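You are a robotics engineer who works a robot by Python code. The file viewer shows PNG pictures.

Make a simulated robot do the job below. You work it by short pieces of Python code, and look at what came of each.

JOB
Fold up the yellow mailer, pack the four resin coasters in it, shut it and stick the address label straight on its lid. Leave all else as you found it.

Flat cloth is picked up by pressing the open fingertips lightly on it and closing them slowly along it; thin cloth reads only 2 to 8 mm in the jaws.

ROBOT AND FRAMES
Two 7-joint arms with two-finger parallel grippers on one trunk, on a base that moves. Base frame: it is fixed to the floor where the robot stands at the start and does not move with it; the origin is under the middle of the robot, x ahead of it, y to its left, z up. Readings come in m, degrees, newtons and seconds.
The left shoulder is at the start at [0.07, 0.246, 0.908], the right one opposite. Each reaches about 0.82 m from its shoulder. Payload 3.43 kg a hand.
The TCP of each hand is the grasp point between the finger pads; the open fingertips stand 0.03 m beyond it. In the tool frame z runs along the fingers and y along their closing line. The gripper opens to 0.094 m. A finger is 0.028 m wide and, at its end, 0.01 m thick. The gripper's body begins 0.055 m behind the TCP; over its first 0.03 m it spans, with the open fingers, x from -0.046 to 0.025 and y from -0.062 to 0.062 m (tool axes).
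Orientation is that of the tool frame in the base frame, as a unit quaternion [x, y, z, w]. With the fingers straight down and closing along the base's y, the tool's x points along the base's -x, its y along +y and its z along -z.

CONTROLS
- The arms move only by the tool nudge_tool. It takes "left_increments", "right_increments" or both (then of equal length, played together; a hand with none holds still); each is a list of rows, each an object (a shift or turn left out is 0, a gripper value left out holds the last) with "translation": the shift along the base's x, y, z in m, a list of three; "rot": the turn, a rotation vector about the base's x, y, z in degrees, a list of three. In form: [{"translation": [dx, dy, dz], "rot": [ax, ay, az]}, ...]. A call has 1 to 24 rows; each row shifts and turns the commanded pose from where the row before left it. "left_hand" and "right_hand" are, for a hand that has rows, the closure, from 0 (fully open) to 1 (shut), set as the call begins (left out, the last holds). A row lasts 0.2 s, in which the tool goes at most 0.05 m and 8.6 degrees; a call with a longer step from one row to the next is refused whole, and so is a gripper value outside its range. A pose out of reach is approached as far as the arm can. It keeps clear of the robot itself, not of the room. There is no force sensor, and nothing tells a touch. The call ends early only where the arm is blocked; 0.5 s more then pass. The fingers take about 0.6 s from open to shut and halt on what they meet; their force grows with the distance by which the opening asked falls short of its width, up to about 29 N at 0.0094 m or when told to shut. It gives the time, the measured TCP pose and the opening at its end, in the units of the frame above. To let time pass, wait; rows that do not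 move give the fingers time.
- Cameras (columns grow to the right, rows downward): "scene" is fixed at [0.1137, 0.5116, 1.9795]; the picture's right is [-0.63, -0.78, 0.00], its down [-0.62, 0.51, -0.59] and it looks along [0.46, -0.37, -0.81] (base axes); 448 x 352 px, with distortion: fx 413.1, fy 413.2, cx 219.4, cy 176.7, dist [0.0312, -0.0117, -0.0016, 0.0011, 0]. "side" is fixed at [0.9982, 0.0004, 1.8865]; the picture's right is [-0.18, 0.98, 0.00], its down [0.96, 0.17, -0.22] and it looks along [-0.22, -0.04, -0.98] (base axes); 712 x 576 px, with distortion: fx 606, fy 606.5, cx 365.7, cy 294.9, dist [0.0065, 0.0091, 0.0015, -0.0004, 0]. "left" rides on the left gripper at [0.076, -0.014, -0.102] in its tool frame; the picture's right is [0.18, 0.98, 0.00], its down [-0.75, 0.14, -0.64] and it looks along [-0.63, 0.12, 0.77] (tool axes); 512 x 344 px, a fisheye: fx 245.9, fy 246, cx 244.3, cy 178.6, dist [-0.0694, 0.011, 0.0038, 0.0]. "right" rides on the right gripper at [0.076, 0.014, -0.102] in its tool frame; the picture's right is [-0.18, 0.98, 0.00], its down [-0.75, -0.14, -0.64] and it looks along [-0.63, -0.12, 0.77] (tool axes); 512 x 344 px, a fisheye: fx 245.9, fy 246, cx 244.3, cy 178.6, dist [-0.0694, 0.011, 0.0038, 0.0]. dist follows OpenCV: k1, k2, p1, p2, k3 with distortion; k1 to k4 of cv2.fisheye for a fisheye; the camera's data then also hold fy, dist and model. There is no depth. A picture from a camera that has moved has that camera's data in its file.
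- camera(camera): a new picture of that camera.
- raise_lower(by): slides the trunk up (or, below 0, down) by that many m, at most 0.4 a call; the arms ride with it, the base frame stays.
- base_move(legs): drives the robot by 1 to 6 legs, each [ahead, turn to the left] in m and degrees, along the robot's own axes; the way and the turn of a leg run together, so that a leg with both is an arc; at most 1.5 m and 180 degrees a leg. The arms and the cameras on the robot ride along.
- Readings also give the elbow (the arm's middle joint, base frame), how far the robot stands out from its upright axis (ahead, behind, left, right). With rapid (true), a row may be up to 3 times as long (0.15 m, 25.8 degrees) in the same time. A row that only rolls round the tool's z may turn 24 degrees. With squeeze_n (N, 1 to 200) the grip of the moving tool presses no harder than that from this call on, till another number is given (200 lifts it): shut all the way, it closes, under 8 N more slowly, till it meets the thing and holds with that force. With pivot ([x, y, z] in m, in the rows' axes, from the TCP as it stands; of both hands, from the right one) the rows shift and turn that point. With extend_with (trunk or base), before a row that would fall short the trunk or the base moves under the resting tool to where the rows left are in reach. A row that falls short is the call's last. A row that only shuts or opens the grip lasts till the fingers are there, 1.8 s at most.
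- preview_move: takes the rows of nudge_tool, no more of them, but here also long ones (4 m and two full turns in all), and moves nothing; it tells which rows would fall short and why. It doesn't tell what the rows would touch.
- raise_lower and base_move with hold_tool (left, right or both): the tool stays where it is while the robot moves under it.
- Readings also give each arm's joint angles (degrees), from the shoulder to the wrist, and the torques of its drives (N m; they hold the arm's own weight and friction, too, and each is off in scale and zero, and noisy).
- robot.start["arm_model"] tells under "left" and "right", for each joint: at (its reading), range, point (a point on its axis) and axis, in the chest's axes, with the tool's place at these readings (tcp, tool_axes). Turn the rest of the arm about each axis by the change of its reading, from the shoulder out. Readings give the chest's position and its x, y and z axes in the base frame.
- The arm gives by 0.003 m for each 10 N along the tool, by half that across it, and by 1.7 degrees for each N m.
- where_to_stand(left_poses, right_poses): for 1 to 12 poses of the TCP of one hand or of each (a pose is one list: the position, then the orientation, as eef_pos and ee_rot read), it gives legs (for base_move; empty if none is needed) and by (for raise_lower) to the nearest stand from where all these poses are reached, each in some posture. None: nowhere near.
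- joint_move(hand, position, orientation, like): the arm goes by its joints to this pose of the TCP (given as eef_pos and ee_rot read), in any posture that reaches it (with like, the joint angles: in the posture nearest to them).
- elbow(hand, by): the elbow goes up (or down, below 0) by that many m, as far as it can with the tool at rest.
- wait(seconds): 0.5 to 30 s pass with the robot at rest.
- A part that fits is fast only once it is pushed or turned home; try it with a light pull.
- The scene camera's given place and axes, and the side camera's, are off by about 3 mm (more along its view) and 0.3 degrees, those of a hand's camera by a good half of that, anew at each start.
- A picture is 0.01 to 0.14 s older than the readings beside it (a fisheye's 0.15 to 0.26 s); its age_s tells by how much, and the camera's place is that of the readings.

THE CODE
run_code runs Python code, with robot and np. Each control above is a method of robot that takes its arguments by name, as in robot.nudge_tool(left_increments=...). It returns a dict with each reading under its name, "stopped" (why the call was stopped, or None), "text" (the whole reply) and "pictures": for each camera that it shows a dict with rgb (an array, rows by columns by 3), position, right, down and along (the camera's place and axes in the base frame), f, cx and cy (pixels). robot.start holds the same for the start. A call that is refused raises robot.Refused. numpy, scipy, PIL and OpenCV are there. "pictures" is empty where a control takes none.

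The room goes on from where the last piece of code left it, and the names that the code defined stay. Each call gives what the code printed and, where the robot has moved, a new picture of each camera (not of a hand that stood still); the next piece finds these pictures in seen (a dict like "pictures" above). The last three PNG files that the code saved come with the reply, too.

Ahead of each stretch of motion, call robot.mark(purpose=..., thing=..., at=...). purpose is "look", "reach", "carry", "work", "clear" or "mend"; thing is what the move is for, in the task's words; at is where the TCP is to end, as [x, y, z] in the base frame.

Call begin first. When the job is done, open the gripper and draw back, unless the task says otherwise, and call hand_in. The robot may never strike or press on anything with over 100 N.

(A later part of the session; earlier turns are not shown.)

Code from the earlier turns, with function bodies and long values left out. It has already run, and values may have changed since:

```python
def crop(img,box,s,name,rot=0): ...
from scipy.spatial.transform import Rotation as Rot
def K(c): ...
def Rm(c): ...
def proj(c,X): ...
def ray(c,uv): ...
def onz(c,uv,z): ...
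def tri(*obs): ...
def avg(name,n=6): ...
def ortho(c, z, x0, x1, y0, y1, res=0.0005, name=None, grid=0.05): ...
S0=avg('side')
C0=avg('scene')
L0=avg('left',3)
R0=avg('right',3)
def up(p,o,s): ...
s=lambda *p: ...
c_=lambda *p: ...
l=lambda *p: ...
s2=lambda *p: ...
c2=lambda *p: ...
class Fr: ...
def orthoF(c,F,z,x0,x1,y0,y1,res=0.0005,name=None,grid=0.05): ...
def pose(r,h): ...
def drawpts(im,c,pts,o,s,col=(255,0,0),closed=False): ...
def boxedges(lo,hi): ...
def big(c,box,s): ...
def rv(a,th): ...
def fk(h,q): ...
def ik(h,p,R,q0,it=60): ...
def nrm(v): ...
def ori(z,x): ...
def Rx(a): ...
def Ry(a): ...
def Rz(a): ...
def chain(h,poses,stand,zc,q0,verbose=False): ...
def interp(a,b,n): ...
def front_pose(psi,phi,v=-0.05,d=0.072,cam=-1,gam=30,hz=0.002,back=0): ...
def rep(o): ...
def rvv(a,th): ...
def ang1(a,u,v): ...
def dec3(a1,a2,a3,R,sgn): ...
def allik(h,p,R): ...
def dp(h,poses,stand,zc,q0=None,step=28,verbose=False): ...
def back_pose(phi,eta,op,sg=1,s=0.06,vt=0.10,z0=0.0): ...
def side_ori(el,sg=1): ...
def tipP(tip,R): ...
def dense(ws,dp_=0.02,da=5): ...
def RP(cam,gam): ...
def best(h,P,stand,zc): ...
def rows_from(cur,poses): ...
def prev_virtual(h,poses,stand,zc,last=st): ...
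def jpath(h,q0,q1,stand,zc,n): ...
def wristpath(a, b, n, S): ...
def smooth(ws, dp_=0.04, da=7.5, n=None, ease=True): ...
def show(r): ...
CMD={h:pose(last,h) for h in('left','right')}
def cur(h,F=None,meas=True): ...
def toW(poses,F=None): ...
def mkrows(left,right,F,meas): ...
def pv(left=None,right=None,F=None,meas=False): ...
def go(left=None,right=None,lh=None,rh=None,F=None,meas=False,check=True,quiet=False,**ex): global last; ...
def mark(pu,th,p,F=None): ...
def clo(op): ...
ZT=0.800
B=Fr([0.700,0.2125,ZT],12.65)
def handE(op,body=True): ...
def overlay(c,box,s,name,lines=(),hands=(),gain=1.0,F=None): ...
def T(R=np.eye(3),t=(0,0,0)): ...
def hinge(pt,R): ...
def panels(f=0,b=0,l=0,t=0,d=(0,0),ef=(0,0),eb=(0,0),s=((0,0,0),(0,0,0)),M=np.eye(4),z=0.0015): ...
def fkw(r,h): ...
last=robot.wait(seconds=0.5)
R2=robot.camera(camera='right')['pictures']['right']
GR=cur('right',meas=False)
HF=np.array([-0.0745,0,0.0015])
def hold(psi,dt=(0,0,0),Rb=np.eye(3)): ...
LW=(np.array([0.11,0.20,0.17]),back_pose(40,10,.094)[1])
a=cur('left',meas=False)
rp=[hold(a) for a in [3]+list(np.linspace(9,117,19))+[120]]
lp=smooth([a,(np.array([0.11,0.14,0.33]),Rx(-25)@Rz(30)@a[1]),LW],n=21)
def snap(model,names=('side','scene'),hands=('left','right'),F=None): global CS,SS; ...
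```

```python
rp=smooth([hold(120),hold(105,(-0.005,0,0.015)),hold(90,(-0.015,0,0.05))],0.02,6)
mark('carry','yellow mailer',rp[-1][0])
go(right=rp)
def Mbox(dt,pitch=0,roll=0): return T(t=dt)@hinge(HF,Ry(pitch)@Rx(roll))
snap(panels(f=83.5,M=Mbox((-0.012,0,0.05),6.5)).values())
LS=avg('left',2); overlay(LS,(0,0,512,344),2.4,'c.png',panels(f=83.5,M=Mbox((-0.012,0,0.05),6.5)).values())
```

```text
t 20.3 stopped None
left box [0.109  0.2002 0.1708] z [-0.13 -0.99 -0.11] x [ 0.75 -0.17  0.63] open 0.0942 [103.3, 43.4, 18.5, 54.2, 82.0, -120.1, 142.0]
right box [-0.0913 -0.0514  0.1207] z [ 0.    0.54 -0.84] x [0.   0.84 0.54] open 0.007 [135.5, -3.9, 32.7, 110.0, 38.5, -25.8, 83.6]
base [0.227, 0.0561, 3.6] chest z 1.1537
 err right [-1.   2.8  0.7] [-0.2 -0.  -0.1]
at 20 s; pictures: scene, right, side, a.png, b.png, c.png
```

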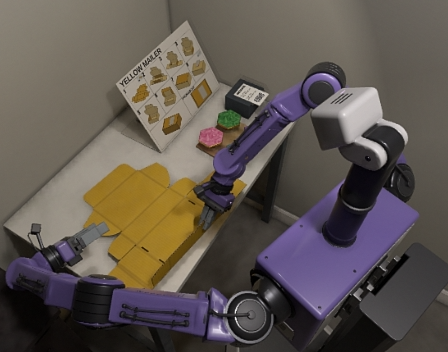

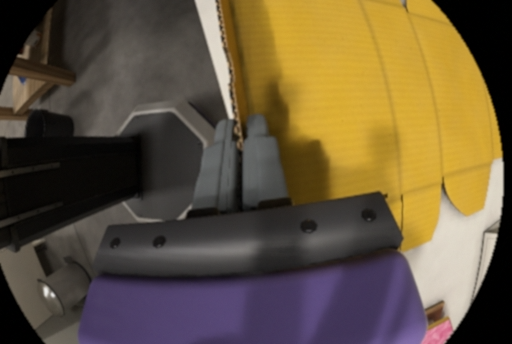

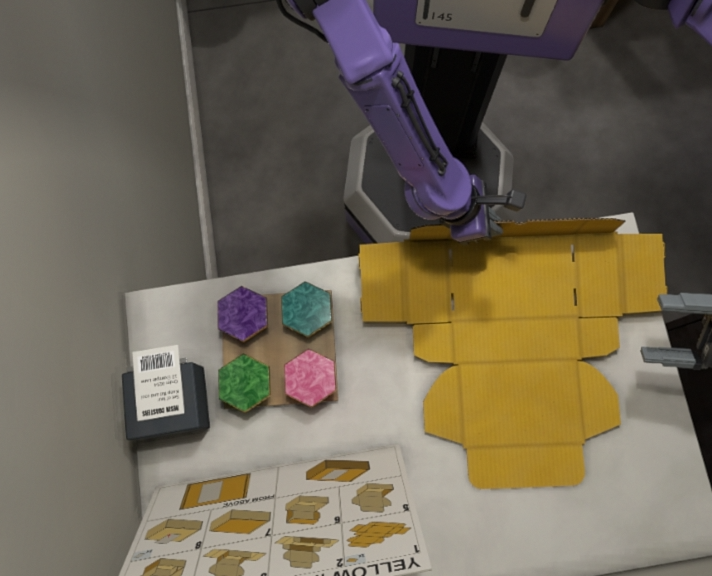

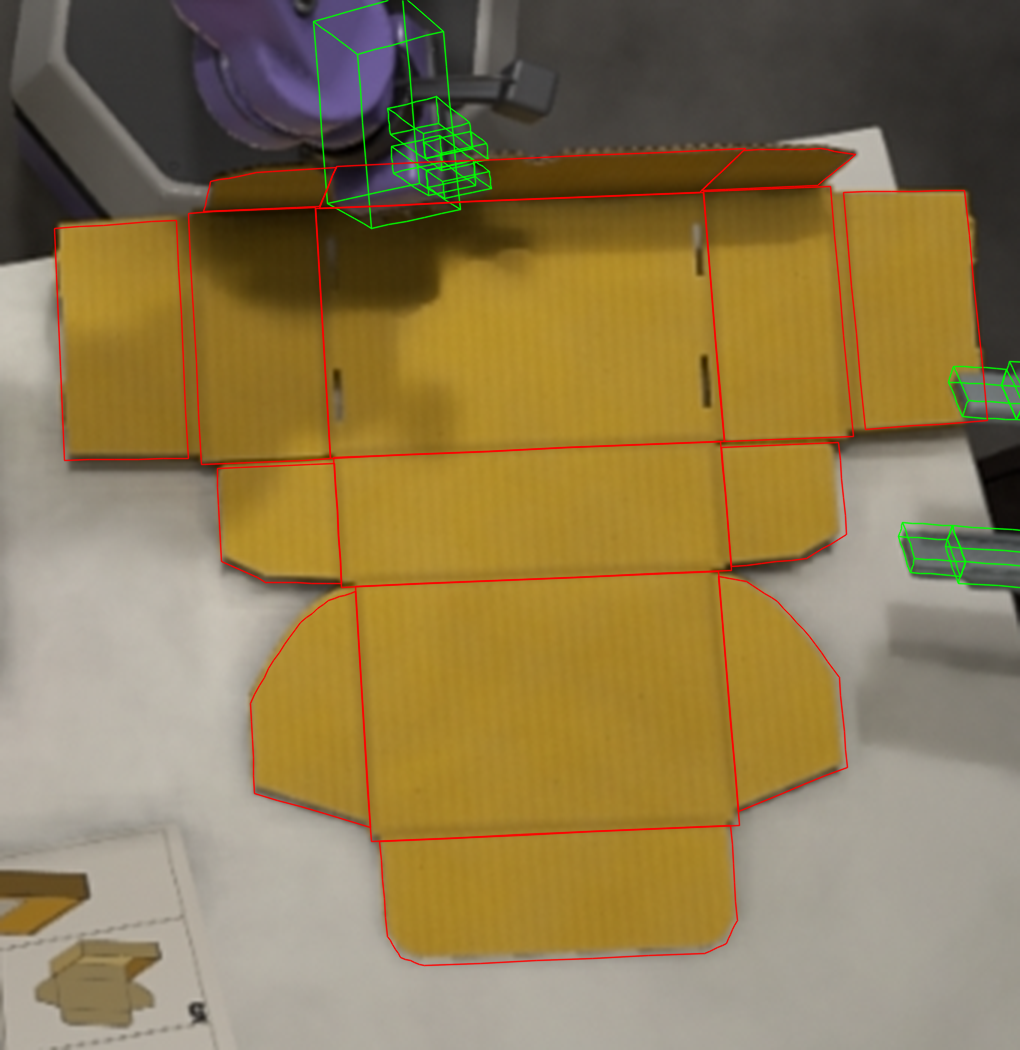

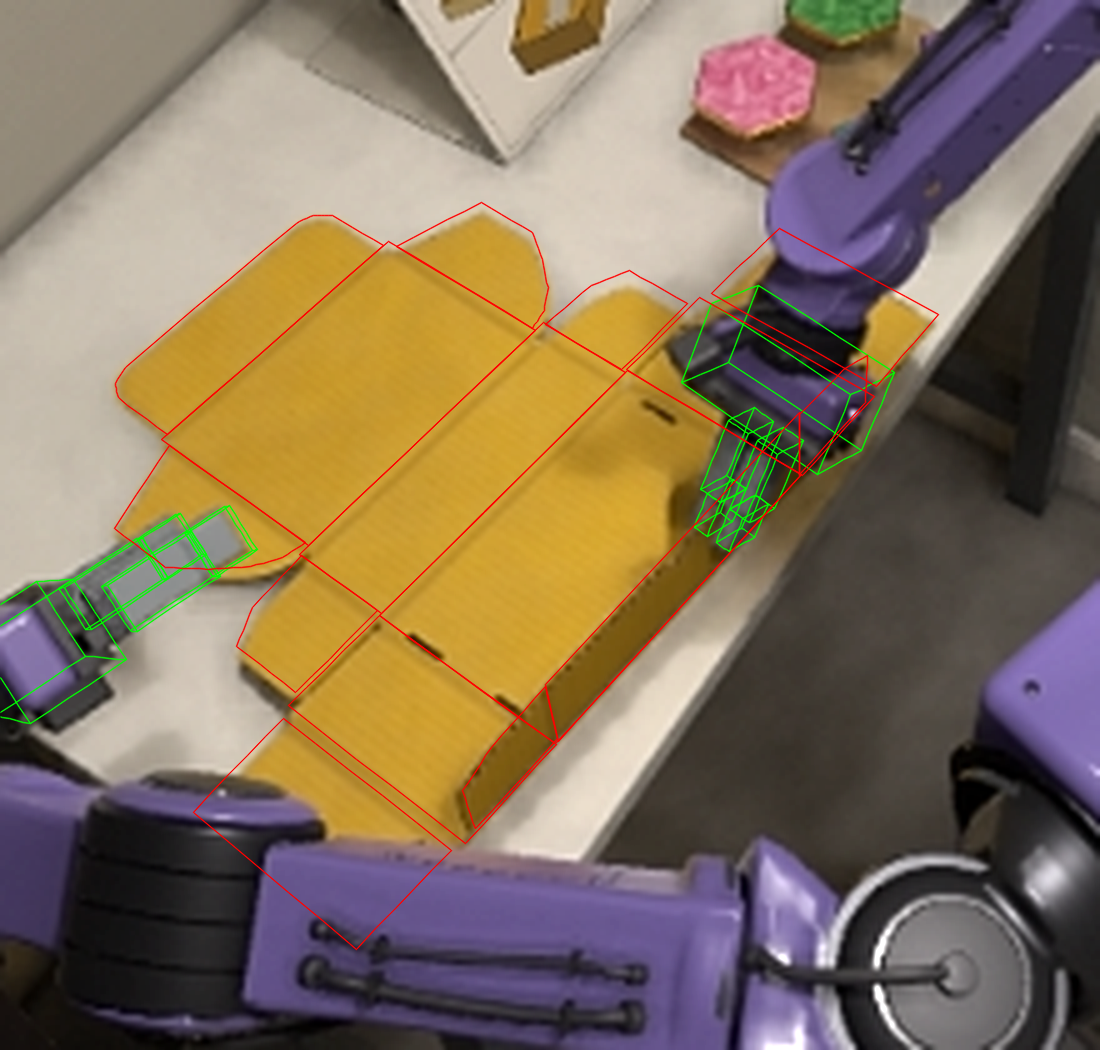

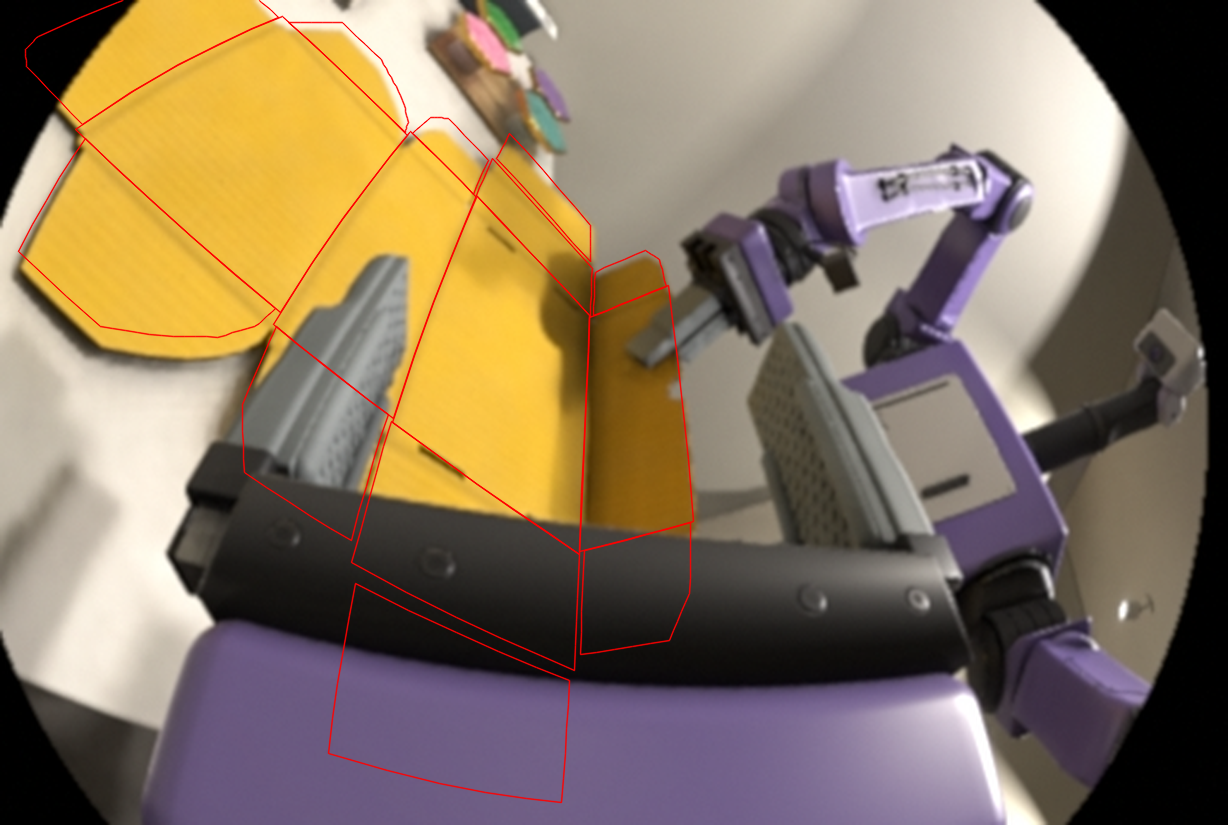

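```python
sa=lambda *p:(SS,up(p,(340,170),3)); cb=lambda *p:(CS,up(p,(60,120),5)); lc=lambda *p:(LS,up(p,(0,0),2.4))
def tb(*o):
    X,e=tri(*o); print(B.l(X).round(4),e)
tb(sa(718,569),cb(303,563),lc(276,322))
tb(sa(345,586),cb(541,337),lc(407,141))
tb(sa(706,381),cb(425,646),lc(443,463))
tb(sa(338,394),cb(659,411),lc(501,239))
tb(sa(842,535),cb(238,657))
tb(sa(843,765),cb(115,533),lc(19,264))
tb(sa(255,790),cb(481,213),lc(327,24))
```

```text
[0.1345 0.1107 0.0199] [array([ 1.2, -0.4]), array([ 0.8, -1.3]), array([-1.9,  2.4])]
[ 0.1337 -0.1093  0.0195] [array([ 0.7, -1.1]), array([ 0.3, -0.5]), array([-1.1, -0.2])]
[0.0242 0.1125 0.0335] [array([ 1.1, -0.6]), array([0.4, 0.1]), array([-1. , -1.4])]
[ 0.0231 -0.1064  0.0329] [array([ 1. , -0.2]), array([ 0.5, -0.1]), array([-0.5, -0.6])]
[0.118  0.1851 0.0175] [array([0., 0.]), array([ 0., -0.])]
[0.2494 0.1714 0.0079] [array([ 0.3, -0.3]), array([0.4, 0.2]), array([-0.8, -1.3])]
[ 0.2531 -0.1694  0.0021] [array([0.2, 2.2]), array([-0.4, -0.3]), array([1.2, 1.9])]
at 20 s; pictures: none, as the robot has not moved
```

```python
from scipy.optimize import least_squares
from scipy.ndimage import map_coordinates, gaussian_filter
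def yel(c):
    a=gaussian_filter(c['rgb'].astype(float),(0.5,0.5,0)); return ((a[...,0]+a[...,1])/2-a[...,2])/(a.sum(2)/3+25)
OUT={'front':[1],'efL':[1,2,3],'efR':[1,2,3],'ebL':[1,2,3],'ebR':[1,2,3],'dL':[0,1,2,3,4,5],'dR':[0,1,2,3,4,5],'tuck':[0,1,2,3,4,5,6],'siL':[0,1,2],'siR':[0,1,2],'soL':[0,2],'soR':[0,2]}
def samples(pn,use):
    A=[];Tn=[];Cn=[]
    for k,idx in use.items():
        P_=pn[k]; cen=P_[:-1].mean(0)
        for i in idx:
            n=max(1,int(np.linalg.norm(P_[i+1]-P_[i])/0.008+0.01))
            for t in(np.arange(n)+.5)/n: A.append(P_[i]*(1-t)+P_[i+1]*t); Tn.append(nrm(P_[i+1]-P_[i])); Cn.append(cen)
    return np.array(A),np.array(Tn),np.array(Cn)
def findedges(c,A,Tn,Cn,F,w=5):
    Y=c.setdefault('Y',yel(c)); uv=proj(c,F.w(A)); t=proj(c,F.w(A+Tn*0.002))-uv; t/=np.linalg.norm(t,axis=1)[:,None]; n=np.c_[-t[:,1],t[:,0]]
    n*=np.sign(((uv-proj(c,F.w(Cn)))*n).sum(1))[:,None]
    ss=np.arange(-w,w+.01,.25); pts=uv[:,None]+ss[None,:,None]*n[:,None]
    V=map_coordinates(Y,[pts[...,1],pts[...,0]],order=1,mode='constant',cval=np.nan)
    G=V[:,:-8]-V[:,8:]; G=np.nan_to_num(G); k=G.argmax(1); i=np.arange(len(A))
    ok=(G[i,k]>0.2)&(V[i,k]>0.5)&(k>0)&(k<G.shape[1]-1)&(V[i,k+8]>-0.03)
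    return uv+ss[k+4][:,None]*n,n,ok
def fit(fn,x0,cams,use=OUT,sig=None,F=None,ws=(8,5,3)):
    F=F or B; x=np.array(x0,float); sig=np.array(sig,float)
    for w in ws:
        A,Tn,Cn=samples(fn(x),use); E=[findedges(c,A,Tn,Cn,F,w) for c in cams]
        def res(x):
            A=samples(fn(x),use)[0]
            return np.concatenate([((proj(c,F.w(A))-e[0])*e[1]).sum(1)[e[2]] for c,e in zip(cams,E)]+[(x-x0)/sig])
        s_=least_squares(res,x,loss='cauchy',f_scale=0.7,x_scale=sig); x=s_.x
    return x,[int(e[2].sum()) for e in E],float(np.median(np.abs(s_.fun)))
# camera trims from the flat blank
def trimcam(c,x):
    c=dict(c); Q=Rot.from_rotvec(np.radians(x[3:6])).as_matrix(); c['position']=c['position']+x[:3]/1000
    for k in('right','down','along'): c[k]=Q@c[k]
    return c
fl=lambda x:panels(M=T(Rz(x[2]),(x[0]/1000,x[1]/1000,0)))
for nme,c in(('side',S0),('scene',C0),('left',L0),('right',R0)): print(nme,fit(fl,[0,0,0],[c],sig=[10,10,3]))
TR={}
A,Tn,Cn=samples(panels(),OUT)
for nme,c in(('side',S0),('scene',C0)):
    e=findedges(c,A,Tn,Cn,B,4)
    s_=least_squares(lambda x:np.r_[((proj(trimcam(c,x),B.w(A))-e[0])*e[1]).sum(1)[e[2]],x[:3]/2,x[3:]/0.2],np.zeros(6),loss='cauchy'); TR[nme]=s_.x; print(nme,s_.x.round(2),np.median(np.abs(s_.fun)))
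SS_,CS_=trimcam(SS,TR['side']),trimcam(CS,TR['scene'])
fn=lambda x:panels(f=x[0],b=x[1],l=x[2],t=x[3],M=Mbox(x[4:7]/1000,x[7],x[8])@T(Rz(x[9])))
x,n_,m_=fit(fn,[80,3,2,0,-12,0,52,10,0,0],[SS_,CS_,LS],sig=[10,10,10,3,10,10,10,10,5,5]); print(x.round(1),n_,m_)
```

```text
side (array([ 0.34864681, -0.70541514,  0.19400755]), [209], 0.5313618799738176)
scene (array([1.09061092, 1.77948913, 0.03650692]), [177], 0.2794052301555787)
left (array([-3.42989215,  0.71026324,  0.08004304]), [116], 0.342989214903925)
right (array([-10.06452046,  -3.03669249,   0.69534002]), [153], 0.5100183783574967)
side [ 0.08 -0.7   5.83 -0.04  0.01 -0.16] 0.30138765807583523
scene [-3.72  0.2   2.37 -0.08 -0.06 -0.04] 0.30616028849931315
[ 80.    2.3   3.9   0.1 -14.4   2.3  49.9  10.1   0.1  -0.5] [169, 122, 121] 0.28025623547400214
at 20 s; pictures: none, as the robot has not moved
```

```python
def ap(M,P_): return M[:3,:3]@P_[0]+M[:3,3], M[:3,:3]@P_[1]
def Mb_(b): return hinge([.0745,0,.0015],Ry(-b))
def Mf_(f): return hinge([-.0745,0,.0015],Ry(f))
def MB(dt,pitch=0,roll=0,yaw=0): return T(t=dt)@hinge(HF,Rz(yaw)@Rx(roll)@Ry(pitch))
def eargrip(eta,s=0.05,vt=0.122,back=0):
    R=ori([-np.sin(np.radians(eta)),-np.cos(np.radians(eta)),0],[1,0,0]); return np.array([.0745+s,vt,.0015])-(0.03+back)*R[:,2],R
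def handpts(P_,op):
    pts=[]
    for lo,hi in[([-.014,op/2,.007],[.014,op/2+.01,.03]),([-.014,-op/2-.01,.007],[.014,-op/2,.03]),([-.014,op/2,-.055],[.014,op/2+.015,.007]),([-.014,-op/2-.015,-.055],[.014,-op/2,.007]),
                 ([-.025,-.05,-.115],[.025,.05,-.055]),([-.046,-.02,-.1],[-.025,.02,-.06]),([.062,-.028,-.13],[.1,.028,-.095]),([-.04,-.04,-.23],[.04,.04,-.115])]:
        g_=[np.linspace(a,b,max(2,int(abs(b-a)/0.005)+1)) for a,b in zip(lo,hi)]; G=np.stack(np.meshgrid(*g_,indexing='ij'),-1).reshape(-1,3)
        G=G[((np.abs(G-lo)<1e-9)|(np.abs(G-hi)<1e-9)).any(1)]; pts.append(G@P_[1].T+P_[0])
    return pts
PN=['tip+','tip-','fin+','fin-','body','motor','cam','wrist']
def polydist(X,P_):
    V=P_[:-1]; n=nrm(np.cross(V[1]-V[0],V[2]-V[0])); d=(X-V[0])@n; ins=np.ones(len(X),bool); de=np.full(len(X),9.)
    for a,b in zip(P_[:-1],P_[1:]):
        e=b-a; ins&=np.cross(e,X-a)@n>=0; t=np.clip((X-a)@e/(e@e),0,1); de=np.minimum(de,np.linalg.norm(X-a-t[:,None]*e,axis=1))
    return np.where(ins,np.abs(d),de)
def clear(P_,op,pn,th=0.008,skip=()):
    out=[]
    for nme,X in zip(PN,handpts(P_,op)):
        if X[:,2].min()<th: out.append('%s/table %.0f'%(nme,X[:,2].min()*1000))
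        for k,Q in pn.items():
            if k in skip: continue
            d=polydist(X,Q).min()-0.0015
            if d<th: out.append('%s/%s %.0f'%(nme,k,d*1000))
    return out
def restpitch(dt,roll,**kw):
    for p_ in np.arange(0,40,0.1):
        pn=panels(M=MB(dt,p_,roll),**kw)
        if min(v[:,2].min() for v in pn.values())<0.0015: return p_,min(pn,key=lambda k:pn[k][:,2].min())
dt1=np.array([-0.045,0,0.09]); p1,k=restpitch(dt1,10,b=2.3,l=3.9); print(p1,k)
def foldpath(dt1,p1,r1,b0,EG,dt2,n1=12,b1=75,b2=130,f0=80,f2=62,n2=9):
    Ls=[];Rs=[];Pn=[]
    st_=[(dt1+(dt2-dt1)*w,p1*(1-w),r1*(1-w),b0+(b1-b0)*t,f0) for t in np.arange(1,n1+1)/n1 for w in[t*t*(3-2*t)*0.5+0.5*t*t]]
    st_+=[(dt2,0,0,b1+(b2-b1)*t,f0+(f2-f0)*t) for t in np.arange(1,n2+1)/n2]
    for dt,p_,r_,b,f in st_:
        M=MB(dt,p_,r_); Ls.append(ap(M@Mb_(b),EG)); Rs.append(ap(M@Mf_(f),GR)); Pn.append(panels(f=f,b=b,M=M))
    return Ls,Rs,Pn
EG=eargrip(15); M1=MB(dt1,p1,10)
Ls,Rs,Pn=foldpath(dt1,p1,10,2.3,EG,np.array([-0.015,0,0]))
for a_,b_,c__ in zip(Ls,Rs,Pn): print(clear(a_,0.007,c__,0.012,['ebL','back']),clear(b_,0.007,c__,0.012,['front']))
print(clear(ap(M1@Mb_(2.3),EG),0.04,panels(f=80,b=2.3,l=3.9,M=M1),0.02))
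print(pv(left=[ap(M1@Mb_(2.3),eargrip(15,back=0.075)),ap(M1@Mb_(2.3),EG)]+Ls,right=[ap(M1@Mf_(80),GR)]*2+Rs))
```

```text
13.100000000000001 dR
[] []
[] []
[] []
[] []
[] []
[] []
[] []
[] []
[] []
[] []
[] []
[] []
[] []
[] []
[] []
[] []
[] []
[] []
[] []
['body/siL 10', 'motor/siL 11'] []
['body/table 6', 'body/siL 3', 'motor/table 11', 'motor/siL 8', 'wrist/siL 10'] []
['tip+/back 19', 'tip+/ebL 18', 'tip-/back 19', 'tip-/ebL 18', 'fin+/ebL 18', 'fin-/ebL 18']
left hand would fall short: row 1, 2, 3, 4 (row 1: joint 7 at its end (1 is at the shoulder); short by 0.047 m and 26.0 degrees; another posture of the arm reaches the last pose; with extend_with the robot looks for a place from which the rows are in reach)
at 20 s; pictures: scene, side
```

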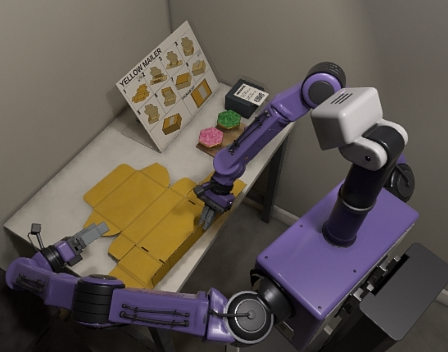

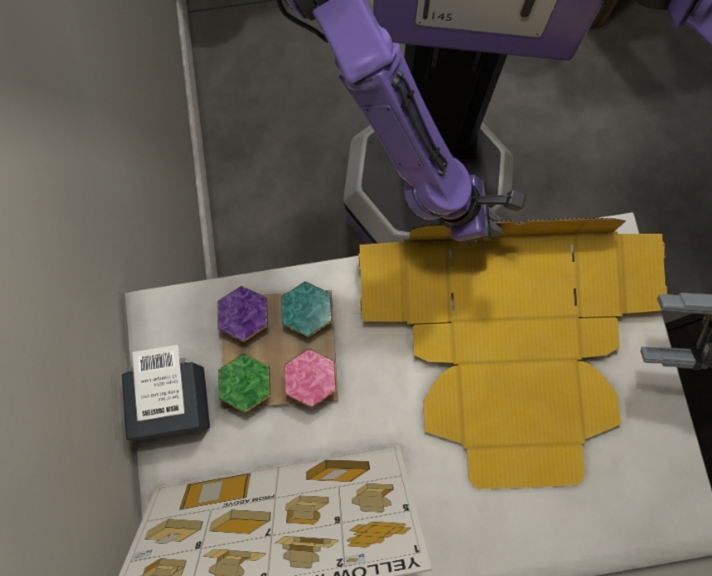

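```python
def standnow():
    c=B.l(last['chest position']); return (c[0],c[1],last['robot x, y, heading'][2]-B.a), last['chest position'][2]
stand,zc=standnow()
def sols(h,P_,stand,zc,every=4):
    C=Fr([stand[0],stand[1],zc-ZT],stand[2]); o=allik(h,C.l(P_[0]),C.R.T@P_[1])
    if o is None: print('far'); return
    o=o[o[:,9]*(1 if h=='left' else -1)>0.17]
    for q in o[::every]: print(q[:8].round(0).astype(int),C.w(q[8:]).round(2))
for z_ in(zc,zc-0.08):
  for P_ in(ap(M1@Mb_(2.3),eargrip(15,back=0.075)),ap(M1@Mb_(2.3),EG)):
    print(z_); sols('left',P_,stand,z_)
print(B.l(last['left_elbow']))
```

```text
1.1537
far
1.1537
[  41   40  143   45   -2 -125 -138    4] [-0.19  0.33  0.19]
[  48   44  124   45    9 -120 -146   23] [-0.18  0.34  0.22]
[  56   47  103   45   21 -116 -153   19] [-0.17  0.34  0.24]
[  66   47   81   45   35 -115 -160   12] [-0.16  0.34  0.26]
[  75   45   60   45   50 -115 -165    7] [-0.15  0.34  0.28]
[  82   41   41   45   66 -118 -169    3] [-0.14  0.32  0.3 ]
[  86   35   24   45   83 -123 -171    1] [-0.12  0.3   0.31]
[  88   29    8   45  101 -130 -171    1] [-0.11  0.28  0.32]
[  89   22   -7   45  122 -139 -168    4] [-0.11  0.25  0.32]
[  87   16  -21   45  145 -151 -160   12] [-0.1   0.23  0.31]
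[ 43  41 138  45  94 124 -47   9] [-0.19  0.33  0.2 ]
[ 50  45 119  45 111 119 -48  28] [-0.18  0.34  0.22]
[ 59  47  98  45 128 116 -52  36] [-0.17  0.34  0.24]
[ 68  47  76  45 143 115 -57  21] [-0.16  0.34  0.27]
[ 77  44  55  45 157 116 -64   7] [-0.15  0.33  0.29]
[  88   19  -14   45 -161  144  -99    3] [-0.11  0.24  0.32]
[  86   13  -28   45 -159  159 -112    5] [-0.1   0.22  0.31]
1.0736999999999999
[  51   44  147   40   11 -145 -118    0] [-0.18  0.34  0.15]
[  56   49  127   40   20 -139 -127   20] [-0.17  0.35  0.17]
[  64   51  106   40   31 -135 -134   29] [-0.17  0.36  0.19]
[  74   52   84   40   44 -133 -141   31] [-0.16  0.36  0.21]
[  83   50   62   40   58 -133 -146   26] [-0.16  0.36  0.23]
[  89   47   42   40   73 -135 -149   23] [-0.15  0.34  0.25]
[  94   42   24   40   90 -140 -150   22] [-0.14  0.33  0.26]
[  96   36    8   40  110 -147 -149   17] [-0.13  0.31  0.27]
[  96   30   -7   40  134 -159 -142    5] [-0.12  0.29  0.27]
[ 53  47 137  40  85 142 -53  10] [-0.18  0.35  0.16]
[ 60  50 117  40 103 136 -53  28] [-0.17  0.36  0.18]
[ 69  52  95  40 119 133 -56  31] [-0.17  0.36  0.2 ]
[ 78  51  73  40 133 133 -61  31] [-0.16  0.36  0.22]
[ 86  49  52  40 146 134 -67  18] [-0.15  0.35  0.24]
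[ 92  44  33  40 157 137 -74   7] [-0.14  0.34  0.26]
1.0736999999999999
[  41   47  146   61   -1 -120 -130    1] [-0.2   0.36  0.13]
[  50   53  126   61    9 -113 -140   21] [-0.2   0.37  0.16]
[  64   57  101   61   21 -109 -149   23] [-0.19  0.38  0.2 ]
[  79   56   74   61   35 -108 -157   15] [-0.17  0.38  0.23]
[  92   52   50   61   49 -109 -164    8] [-0.16  0.37  0.26]
[ 101   46   30   61   65 -113 -169    3] [-0.15  0.34  0.29]
[ 105   38   14   61   83 -120 -171    1] [-0.13  0.32  0.31]
[ 106   29    0   61  101 -129 -171    1] [-0.12  0.28  0.32]
[ 105   21  -13   61  123 -141 -166    6] [-0.11  0.25  0.32]
[ 102   12  -26   61  150 -158 -154    6] [-0.1   0.21  0.31]
[ 47  52 131  61 110 115 -33  16] [-0.2   0.37  0.15]
[ 60  56 107  61 127 110 -38  37] [-0.19  0.38  0.19]
[ 75  57  81  61 142 108 -44  22] [-0.18  0.38  0.22]
[ 89  53  56  61 156 109 -52   8] [-0.16  0.37  0.26]
[-0.14218302  0.3405027   0.3752    ]
at 20 s; pictures: none, as the robot has not moved
```

```python
dt2=np.array([-0.012,-0.015,0.0]); M1=MB(dt2,-25)
EG=eargrip(20)
def fold2(p0,b0,f0,EG,b2=130,f2=60,n=19):
    Ls=[];Rs=[];Pn=[]
    for t in np.arange(1,n+1)/n:
        p_=p0*max(0,1-t/0.55); ab=(b0-p0)+(b2-(b0-p0))*t; b=ab+p_; psi=(f0+p0)+(f2-(f0+p0))*min(1,t/0.55)
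        M=MB(dt2,p_); Ls.append(ap(M@Mb_(b),EG)); Rs.append(ap(M@Mf_(psi-p_),GR)); Pn.append(panels(f=psi-p_,b=b,M=M))
    return Ls,Rs,Pn
Ls,Rs,Pn=fold2(-25,-5,70,EG)
for a_,b_,c__ in list(zip(Ls,Rs,Pn))[-4:]: print(clear(a_,0.007,c__,0.015,['ebL','back']),clear(b_,0.007,c__,0.015,['front']))
E0=ap(M1@Mb_(-5),EG); print(E0[0],E0[0]-0.19*E0[1][:,2]); sols('left',E0,stand,zc)
print(pv(left=[cur('left')]+[(E0[0]+[0.01,0.06,0.02],Rx(15)@E0[1]),E0]+Ls,right=[hold(65,dt2+[0,0,.02]),hold(45,dt2),hold(45,dt2)]+Rs))
```

```text
[] []
[] []
[] []
['body/table 12', 'body/siL 9', 'motor/siL 14'] []
[0.10516631 0.13519078 0.08508046] [0.16623113 0.31373238 0.10730624]
[  52   29  147   28   -3 -141 -162    0] [-0.15  0.27  0.21]
[  55   32  130   28    8 -136 -168    4] [-0.15  0.28  0.22]
[ 52  30 143  28  72 140 -91   4] [-0.15  0.28  0.21]
[ 56  33 125  28  90 135 -90  22] [-0.15  0.28  0.22]
[ 60  35 107  28 107 131 -91  26] [-0.14  0.29  0.24]
[ 65  35  89  28 123 130 -93  26] [-0.14  0.29  0.25]
[ 70  35  71  28 138 129 -97  26] [-0.13  0.29  0.26]
[  74   33   53   28  152  131 -101   12] [-0.13  0.28  0.27]
[  81   18  -12   28 -164  152 -126    0] [-0.11  0.24  0.28]
[  79   14  -27   28 -158  163 -136    1] [-0.11  0.22  0.28]
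every row is in reach
at 20 s; pictures: scene, side
```

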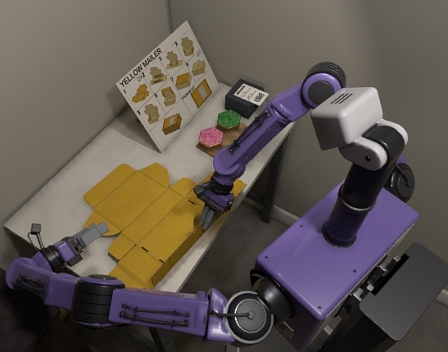

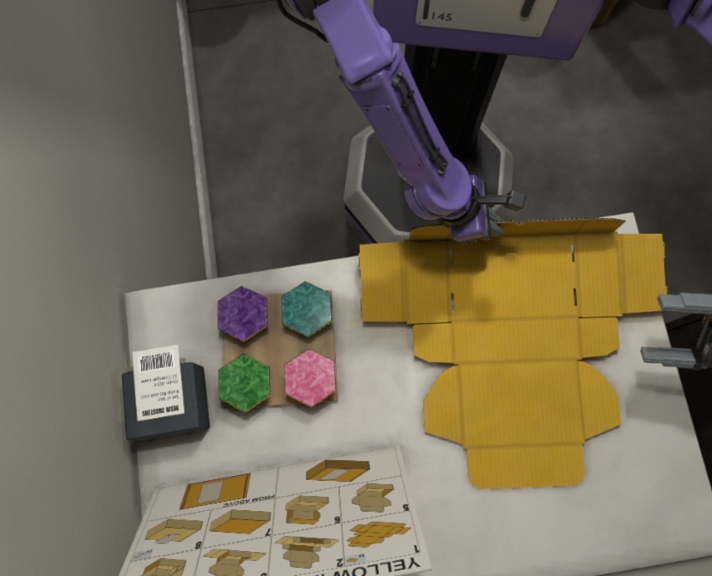

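```python
def bestnear(h,P_,q0,stand,zc):
    C=Fr([stand[0],stand[1],zc-ZT],stand[2]); o=allik(h,C.l(P_[0]),C.R.T@P_[1])
    if o is None or not len(o): return None
    d=np.abs(o[:,:7]-q0).max(1); o=o[d<75]
    return o[o[:,7].argmax(),:8].round(0).astype(int) if len(o) else 'none'
for tilt in(25,32,40):
  for eta in(10,15,20):
    E0=ap(MB(dt2,-tilt)@Mb_(-5),eargrip(eta)); print(tilt,eta,bestnear('left',E0,last['left_joint angles'],stand,zc))
```

```text
25 10 [  88   32   19   47   92 -120  154   18]
25 15 [  84   31   25   39   89 -125  162   10]
25 20 none
32 10 [  97   35   14   58   89 -115  142   30]
32 15 [  96   31   12   53   92 -121  147   25]
32 20 [  94   29   13   48   91 -126  152   20]
40 10 [ 107   34    6   69   90 -112  129   43]
40 15 [ 107   30    3   66   92 -116  133   39]
40 20 [ 106   29    4   62   89 -119  136   36]
at 20 s; pictures: none, as the robot has not moved
```

```python
E0=ap(MB(dt2,-32)@Mb_(-5),eargrip(18))
LPre=(E0[0]+[0.02,0.088,0.028],Rx(14)@E0[1])
print(LPre[0],LPre[0]-0.19*LPre[1][:,2])
rp=smooth([cur('right',meas=False),hold(62,dt2+[0,0,0.022]),hold(38,dt2+[0,0,0.002])],0.02,6)
lp=smooth([cur('left',meas=False),LPre],n=len(rp)-3)
mark('reach','back wall of the yellow mailer',E0[0])
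go(left=lp,right=rp,lh=clo(0.06))
def cams3(h='left'):
    global SS,CS,LS
    SS=trimcam(avg('side',3),TR['side']); CS=trimcam(avg('scene',3),TR['scene']); LS=avg(h,2)
def views(model,hands=('left','right'),F=None,sb=(340,170,680,520),cb_=(60,100,280,310)):
    model=list(model)
    overlay(SS,sb,3,'a.png',model,hands,F=F); overlay(CS,cb_,4.5,'b.png',model,hands,1.3,F=F); overlay(LS,(0,0,512,344),2.2,'c.png',model,F=F)
cams3()
views(panels(f=70,b=-5,l=-2,M=MB(dt2,-32)).values())
```

```text
[0.11266958 0.2235317  0.13536622] [0.16498345 0.39241636 0.20494516]
t 22.9 stopped None
left box [0.1118 0.2228 0.1354] z [-0.28 -0.89 -0.37] x [ 0.85 -0.4   0.34] open 0.0599 [96.8, 37.2, 16.7, 39.1, 77.0, -128.4, 163.8]
right box [-0.1414 -0.0665  0.0476] z [ 0.66  0.55 -0.51] x [-0.43  0.84  0.34] open 0.007 [102.3, 10.6, 36.9, 130.6, -32.7, 70.6, 41.3]
base [0.227, 0.0561, 3.6] chest z 1.1537
 err left [-0.9 -0.7  0. ] [0.  0.2 0.1]
 err right [-0.4  2.6  2.5] [ 0.1 -0.1  0.2]
at 23 s; pictures: scene, right, left, side, a.png, b.png, c.png
```

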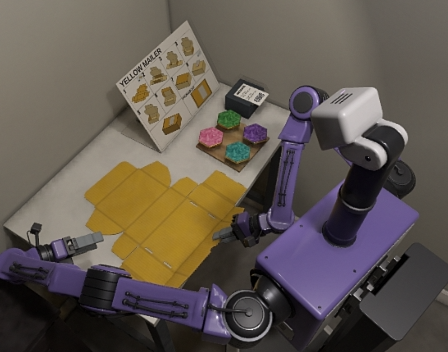

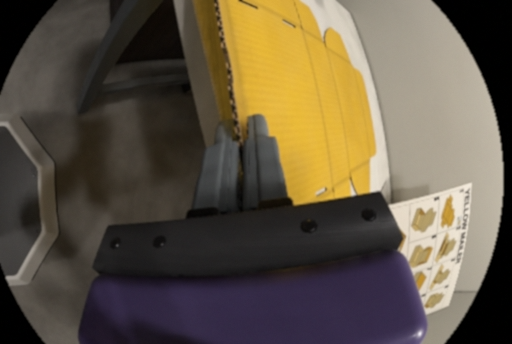

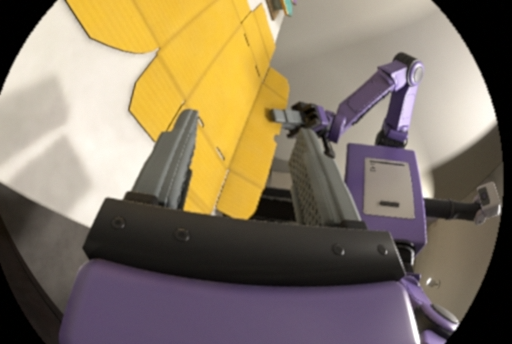

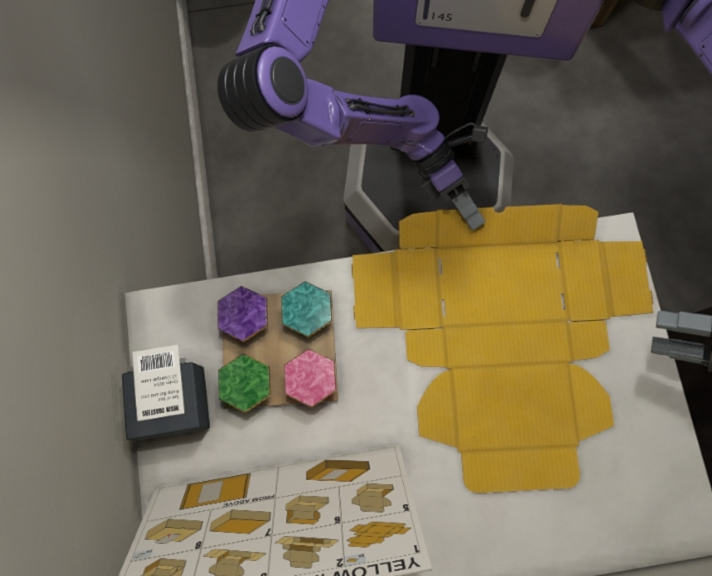

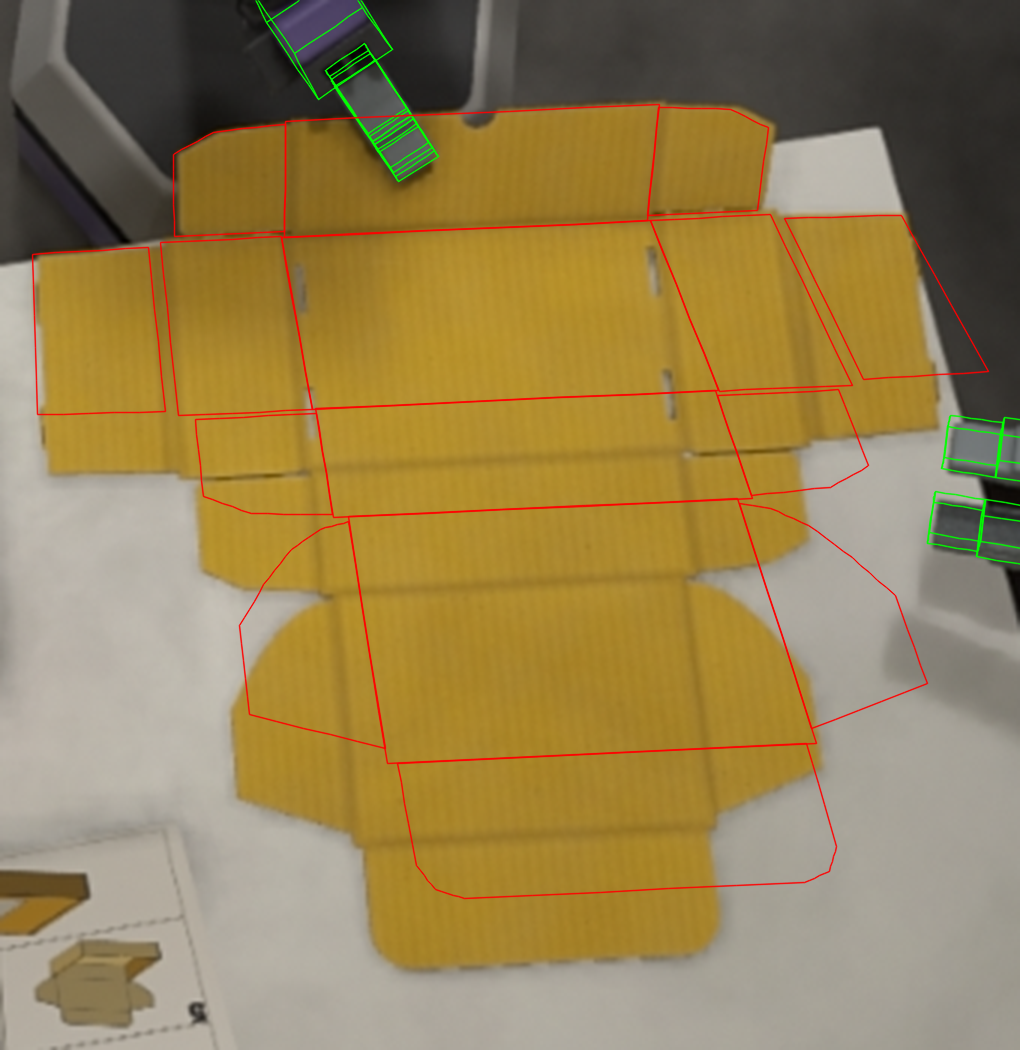

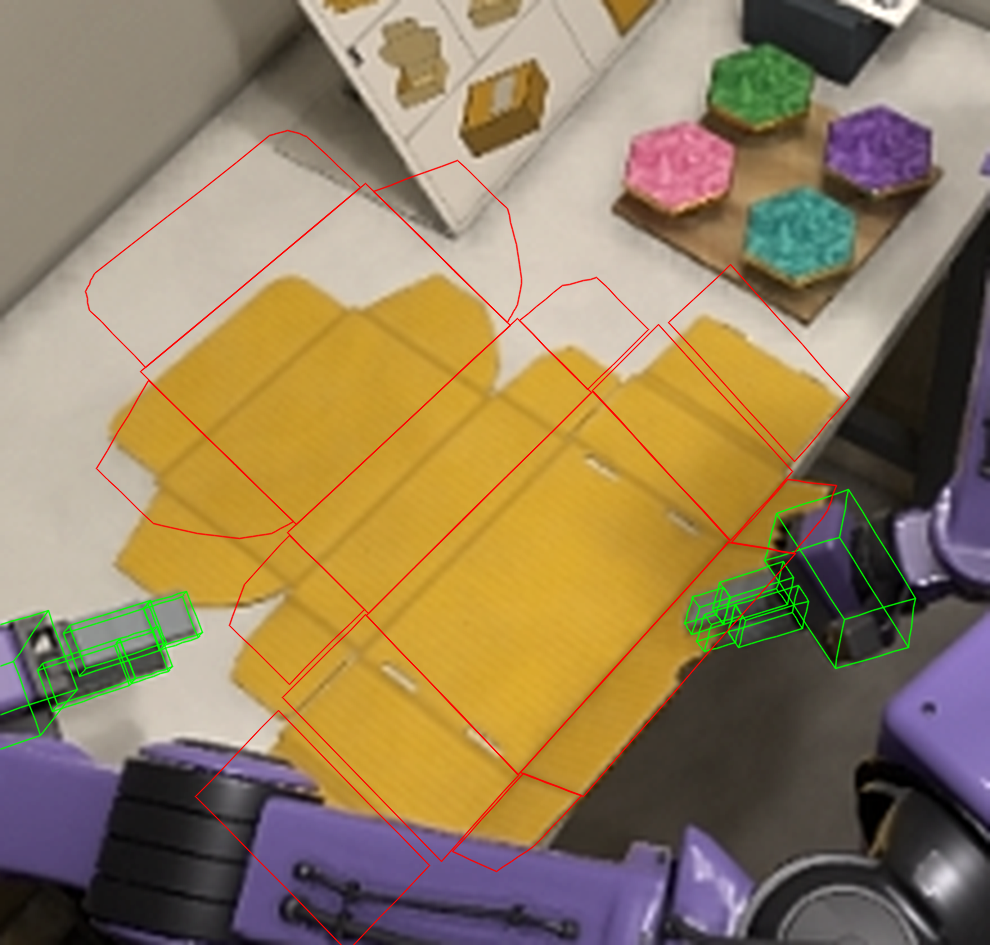

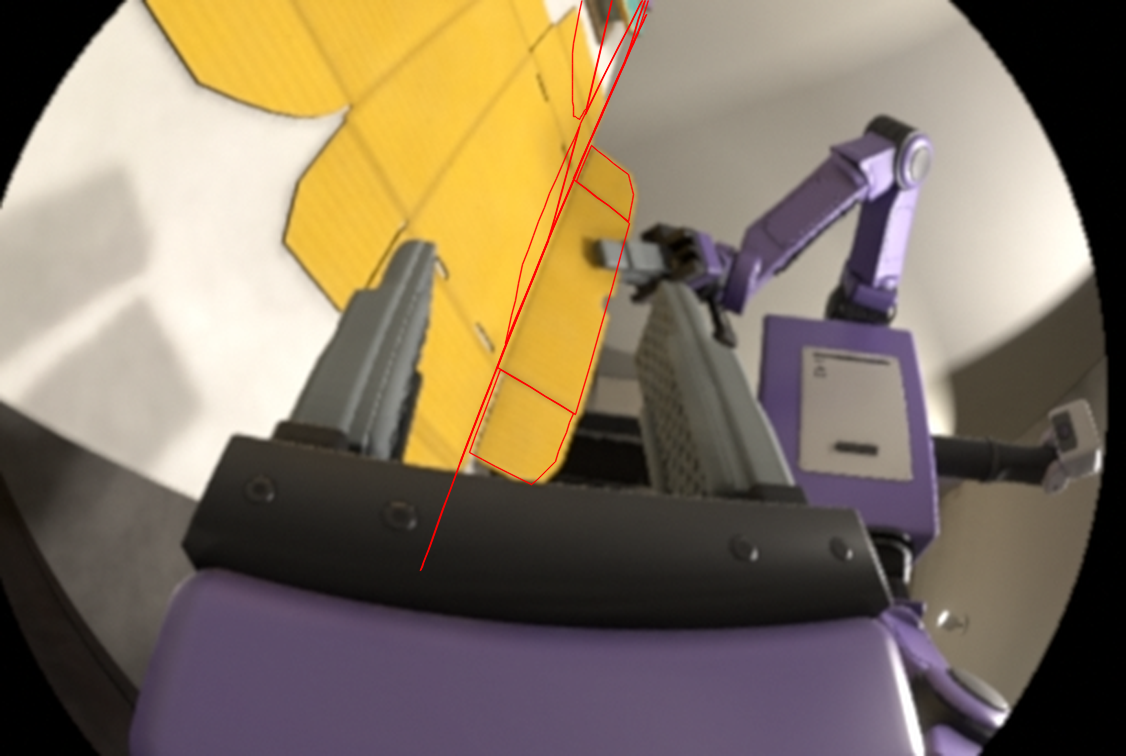

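```python
fn=lambda x:panels(f=x[0],b=x[1],l=x[2],t=x[3],M=MB(x[4:7]/1000,x[7],x[8],x[9]))
x,n_,m_=fit(fn,[38,0,0,0,-12,-13,3,0,0,0],[SS,CS,LS],sig=[10,10,10,3,10,10,10,10,5,5]); print(x.round(1),n_,m_)
Mfw=MB(x[4:7]/1000,x[7],x[8],x[9])@Mf_(x[0]); gr=ap(np.linalg.inv(Mfw),cur('right')); print(gr[0],GR[0],np.degrees(Rot.from_matrix(gr[1]@GR[1].T).as_rotvec()))
for dt1,roll in[((-0.045,-0.015,0.09),10),((-0.06,-0.02,0.075),14),((-0.075,-0.02,0.085),18),((-0.075,-0.02,0.10),20)]:
  dt1=np.array(dt1); p1,k=restpitch(dt1,roll,b=2.3,l=3.9); print(dt1,roll,p1,k)
  for eta in(0,8,15):
    E0=ap(MB(dt1,p1,roll)@Mb_(2.3),eargrip(eta,0.055)); print('  ',eta,bestnear('left',E0,last['left_joint angles'],stand,zc),(E0[0]-0.19*E0[1][:,2]).round(3),clear(E0,0.007,{},0.05))
```

```text
[ 38.3   0.6  -0.1   0.  -13.3 -11.9   3.2   0.7  -0.1   0.3] [195, 158, 100] 0.2546302370162256
[-0.14336964 -0.05437602  0.00093937] [-0.14303958 -0.05419049  0.0007    ] [ 0.22225297 -1.08844447 -0.04137917]
[-0.045 -0.015  0.09 ] 10 13.100000000000001 dR
   0 [ 102   33    4   69   91 -102  165    7] [0.08  0.329 0.107] ['body/table 31', 'cam/table 45', 'wrist/table 48']
   8 none [0.11  0.328 0.101] ['body/table 28', 'cam/table 40', 'wrist/table 44']
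   15 none [0.136 0.324 0.096] ['body/table 26', 'cam/table 35', 'wrist/table 39']
[-0.06  -0.02   0.075] 14 3.8000000000000003 siR
   0 [112  32   0  80  88 -95 152  20] [0.069 0.315 0.148] []
   8 [ 107   28   -1   70   90 -106  161   11] [0.1   0.313 0.147] []
   15 [ 102   26    2   61   91 -116  171    1] [0.126 0.308 0.145] []
[-0.075 -0.02   0.085] 18 0.4 siR
   0 [123  27  -8  90  89 -92 146  26] [0.054 0.305 0.193] []
   8 [ 118   23   -8   81   90 -103  155   17] [0.085 0.303 0.193] []
   15 [ 114   23   -6   73   89 -111  163    9] [0.111 0.297 0.192] []
[-0.075 -0.02   0.1  ] 20 3.0 siR
   0 [125  23 -11  91  92 -93 150  22] [0.054 0.304 0.211] []
   8 [ 121   23   -9   83   89 -101  159   13] [0.085 0.302 0.209] []
   15 [ 116   22   -6   75   88 -110  167    5] [0.111 0.297 0.207] []
at 23 s; pictures: none, as the robot has not moved
```

```python
dt2=np.array([-0.012,-0.015,0.0])
def foldpath(dt1,p1,r1,b0,EG,dt2,n1=11,b1=75,b2=128,f0=80,f1=70,f2=62,n2=8):
    Ls=[];Rs=[];Pn=[]
    st_=[(dt1+(dt2-dt1)*w,p1*(1-w),r1*(1-w),b0+(b1-b0)*t,f0+(f1-f0)*t) for t in np.arange(1,n1+1)/n1 for w in[t*t*(3-2*t)]]
    st_+=[(dt2,0,0,b1+(b2-b1)*t,f1+(f2-f1)*t) for t in np.arange(1,n2+1)/n2]
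    for dt,p_,r_,b,f in st_:
        M=MB(dt,p_,r_); Ls.append(ap(M@Mb_(b),EG)); Rs.append(ap(M@Mf_(f),GR)); Pn.append(panels(f=f,b=b,M=M))
    return Ls,Rs,Pn
EG=eargrip(10,0.055)
for dt1,roll,f0 in[((-0.05,-0.015,0.08),14,60),((-0.05,-0.015,0.08),14,72),((-0.04,-0.01,0.08),14,66)]:
    dt1=np.array(dt1); p1=7; M1=MB(dt1,p1,roll)
    Ls,Rs,Pn=foldpath(dt1,p1,roll,2.3,EG,dt2,f0=f0)
    H=ap(M1@Mf_(f0),GR); E0=ap(M1@Mb_(2.3),EG)
    print(pv(left=[cur('left'),ap(M1@Mb_(2.3),eargrip(10,0.055,back=0.08)),E0]+Ls,right=[hold(60,dt2+[0,0,0.02]),H,H]+Rs))
    print(bestnear('right',H,last['right_joint angles'],stand,zc),E0[0]-0.19*E0[1][:,2])
for a_,b_,c__ in zip(Ls,Rs,Pn): print(clear(a_,0.007,c__,0.015,['ebL','back']),clear(b_,0.007,c__,0.015,['front']),(a_[0]-0.19*a_[1][:,2]).round(3))
```

```text
left hand would fall short: row 2, 3 (row 2: joint 7 at its end (1 is at the shoulder); short by 0.016 m and 17.0 degrees; another posture of the arm reaches the last pose; with extend_with the robot looks for a place from which the rows are in reach)
[132  16  31 137 -45  27 114   7] [0.11627857 0.3198386  0.13839953]
left hand would fall short: row 2, 3 (row 2: joint 7 at its end (1 is at the shoulder); short by 0.016 m and 17.0 degrees; another posture of the arm reaches the last pose; with extend_with the robot looks for a place from which the rows are in reach)
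none [0.11627857 0.3198386  0.13839953]
left hand would fall short: row 2, 3 (row 2: joint 7 at its end (1 is at the shoulder); short by 0.016 m and 21.0 degrees; another posture of the arm reaches the last pose; with extend_with the robot looks for a place from which the rows are in reach)
[125  26  39 132 -29   9 104  12] [0.12627857 0.3248386  0.13839953]
['tip+/lid 14', 'tip+/dL 12', 'tip-/lid 14', 'tip-/dL 12'] [] [0.127 0.322 0.146]
['tip+/lid 14', 'tip+/dL 12', 'tip-/lid 14', 'tip-/dL 12'] [] [0.128 0.32  0.148]
['tip+/lid 14', 'tip+/dL 12', 'tip-/lid 14', 'tip-/dL 12'] [] [0.128 0.319 0.145]
['tip+/lid 14', 'tip+/dL 12', 'tip-/lid 14', 'tip-/dL 12'] [] [0.128 0.318 0.14 ]
['tip+/lid 14', 'tip+/dL 12', 'tip-/lid 14', 'tip-/dL 12'] [] [0.126 0.318 0.132]
['tip+/lid 14', 'tip+/dL 12', 'tip-/lid 14', 'tip-/dL 12'] [] [0.123 0.319 0.122]
['tip+/lid 14', 'tip+/dL 12', 'tip-/lid 14', 'tip-/dL 12'] [] [0.118 0.32  0.112]
['tip+/lid 14', 'tip+/dL 12', 'tip-/lid 14', 'tip-/dL 12'] [] [0.112 0.321 0.103]
['tip+/lid 14', 'tip+/dL 12', 'tip-/lid 14', 'tip-/dL 12'] [] [0.105 0.322 0.096]
['tip+/lid 14', 'tip+/dL 12', 'tip-/lid 14', 'tip-/dL 12'] [] [0.096 0.323 0.091]
['tip+/lid 14', 'tip+/dL 12', 'tip-/lid 14', 'tip-/dL 12'] [] [0.087 0.324 0.092]
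['tip+/lid 14', 'tip+/dL 12', 'tip-/lid 14', 'tip-/dL 12'] [] [0.076 0.324 0.094]
['tip+/lid 14', 'tip+/dL 12', 'tip-/lid 14', 'tip-/dL 12'] [] [0.065 0.324 0.095]
['tip+/lid 14', 'tip+/dL 12', 'tip-/lid 14', 'tip-/dL 12'] [] [0.055 0.324 0.094]
['tip+/lid 14', 'tip+/dL 12', 'tip-/lid 14', 'tip-/dL 12'] [] [0.044 0.324 0.093]
['tip+/lid 14', 'tip+/dL 12', 'tip-/lid 14', 'tip-/dL 12'] [] [0.034 0.324 0.09 ]
['tip+/lid 14', 'tip+/dL 12', 'tip-/lid 14', 'tip-/dL 12', 'motor/siL 13'] [] [0.023 0.324 0.086]
['tip+/lid 14', 'tip+/dL 12', 'tip-/lid 14', 'tip-/dL 12', 'body/table 14', 'body/siL 11', 'motor/table 13', 'motor/siL 10', 'wrist/siL 12'] [] [0.014 0.324 0.081]
['tip+/lid 14', 'tip+/dL 12', 'tip-/lid 14', 'tip-/dL 12', 'body/table 6', 'body/siL 3', 'motor/table 9', 'motor/siL 6', 'wrist/table 9', 'wrist/siL 6'] [] [0.005 0.324 0.075]
at 23 s; pictures: scene, side
```

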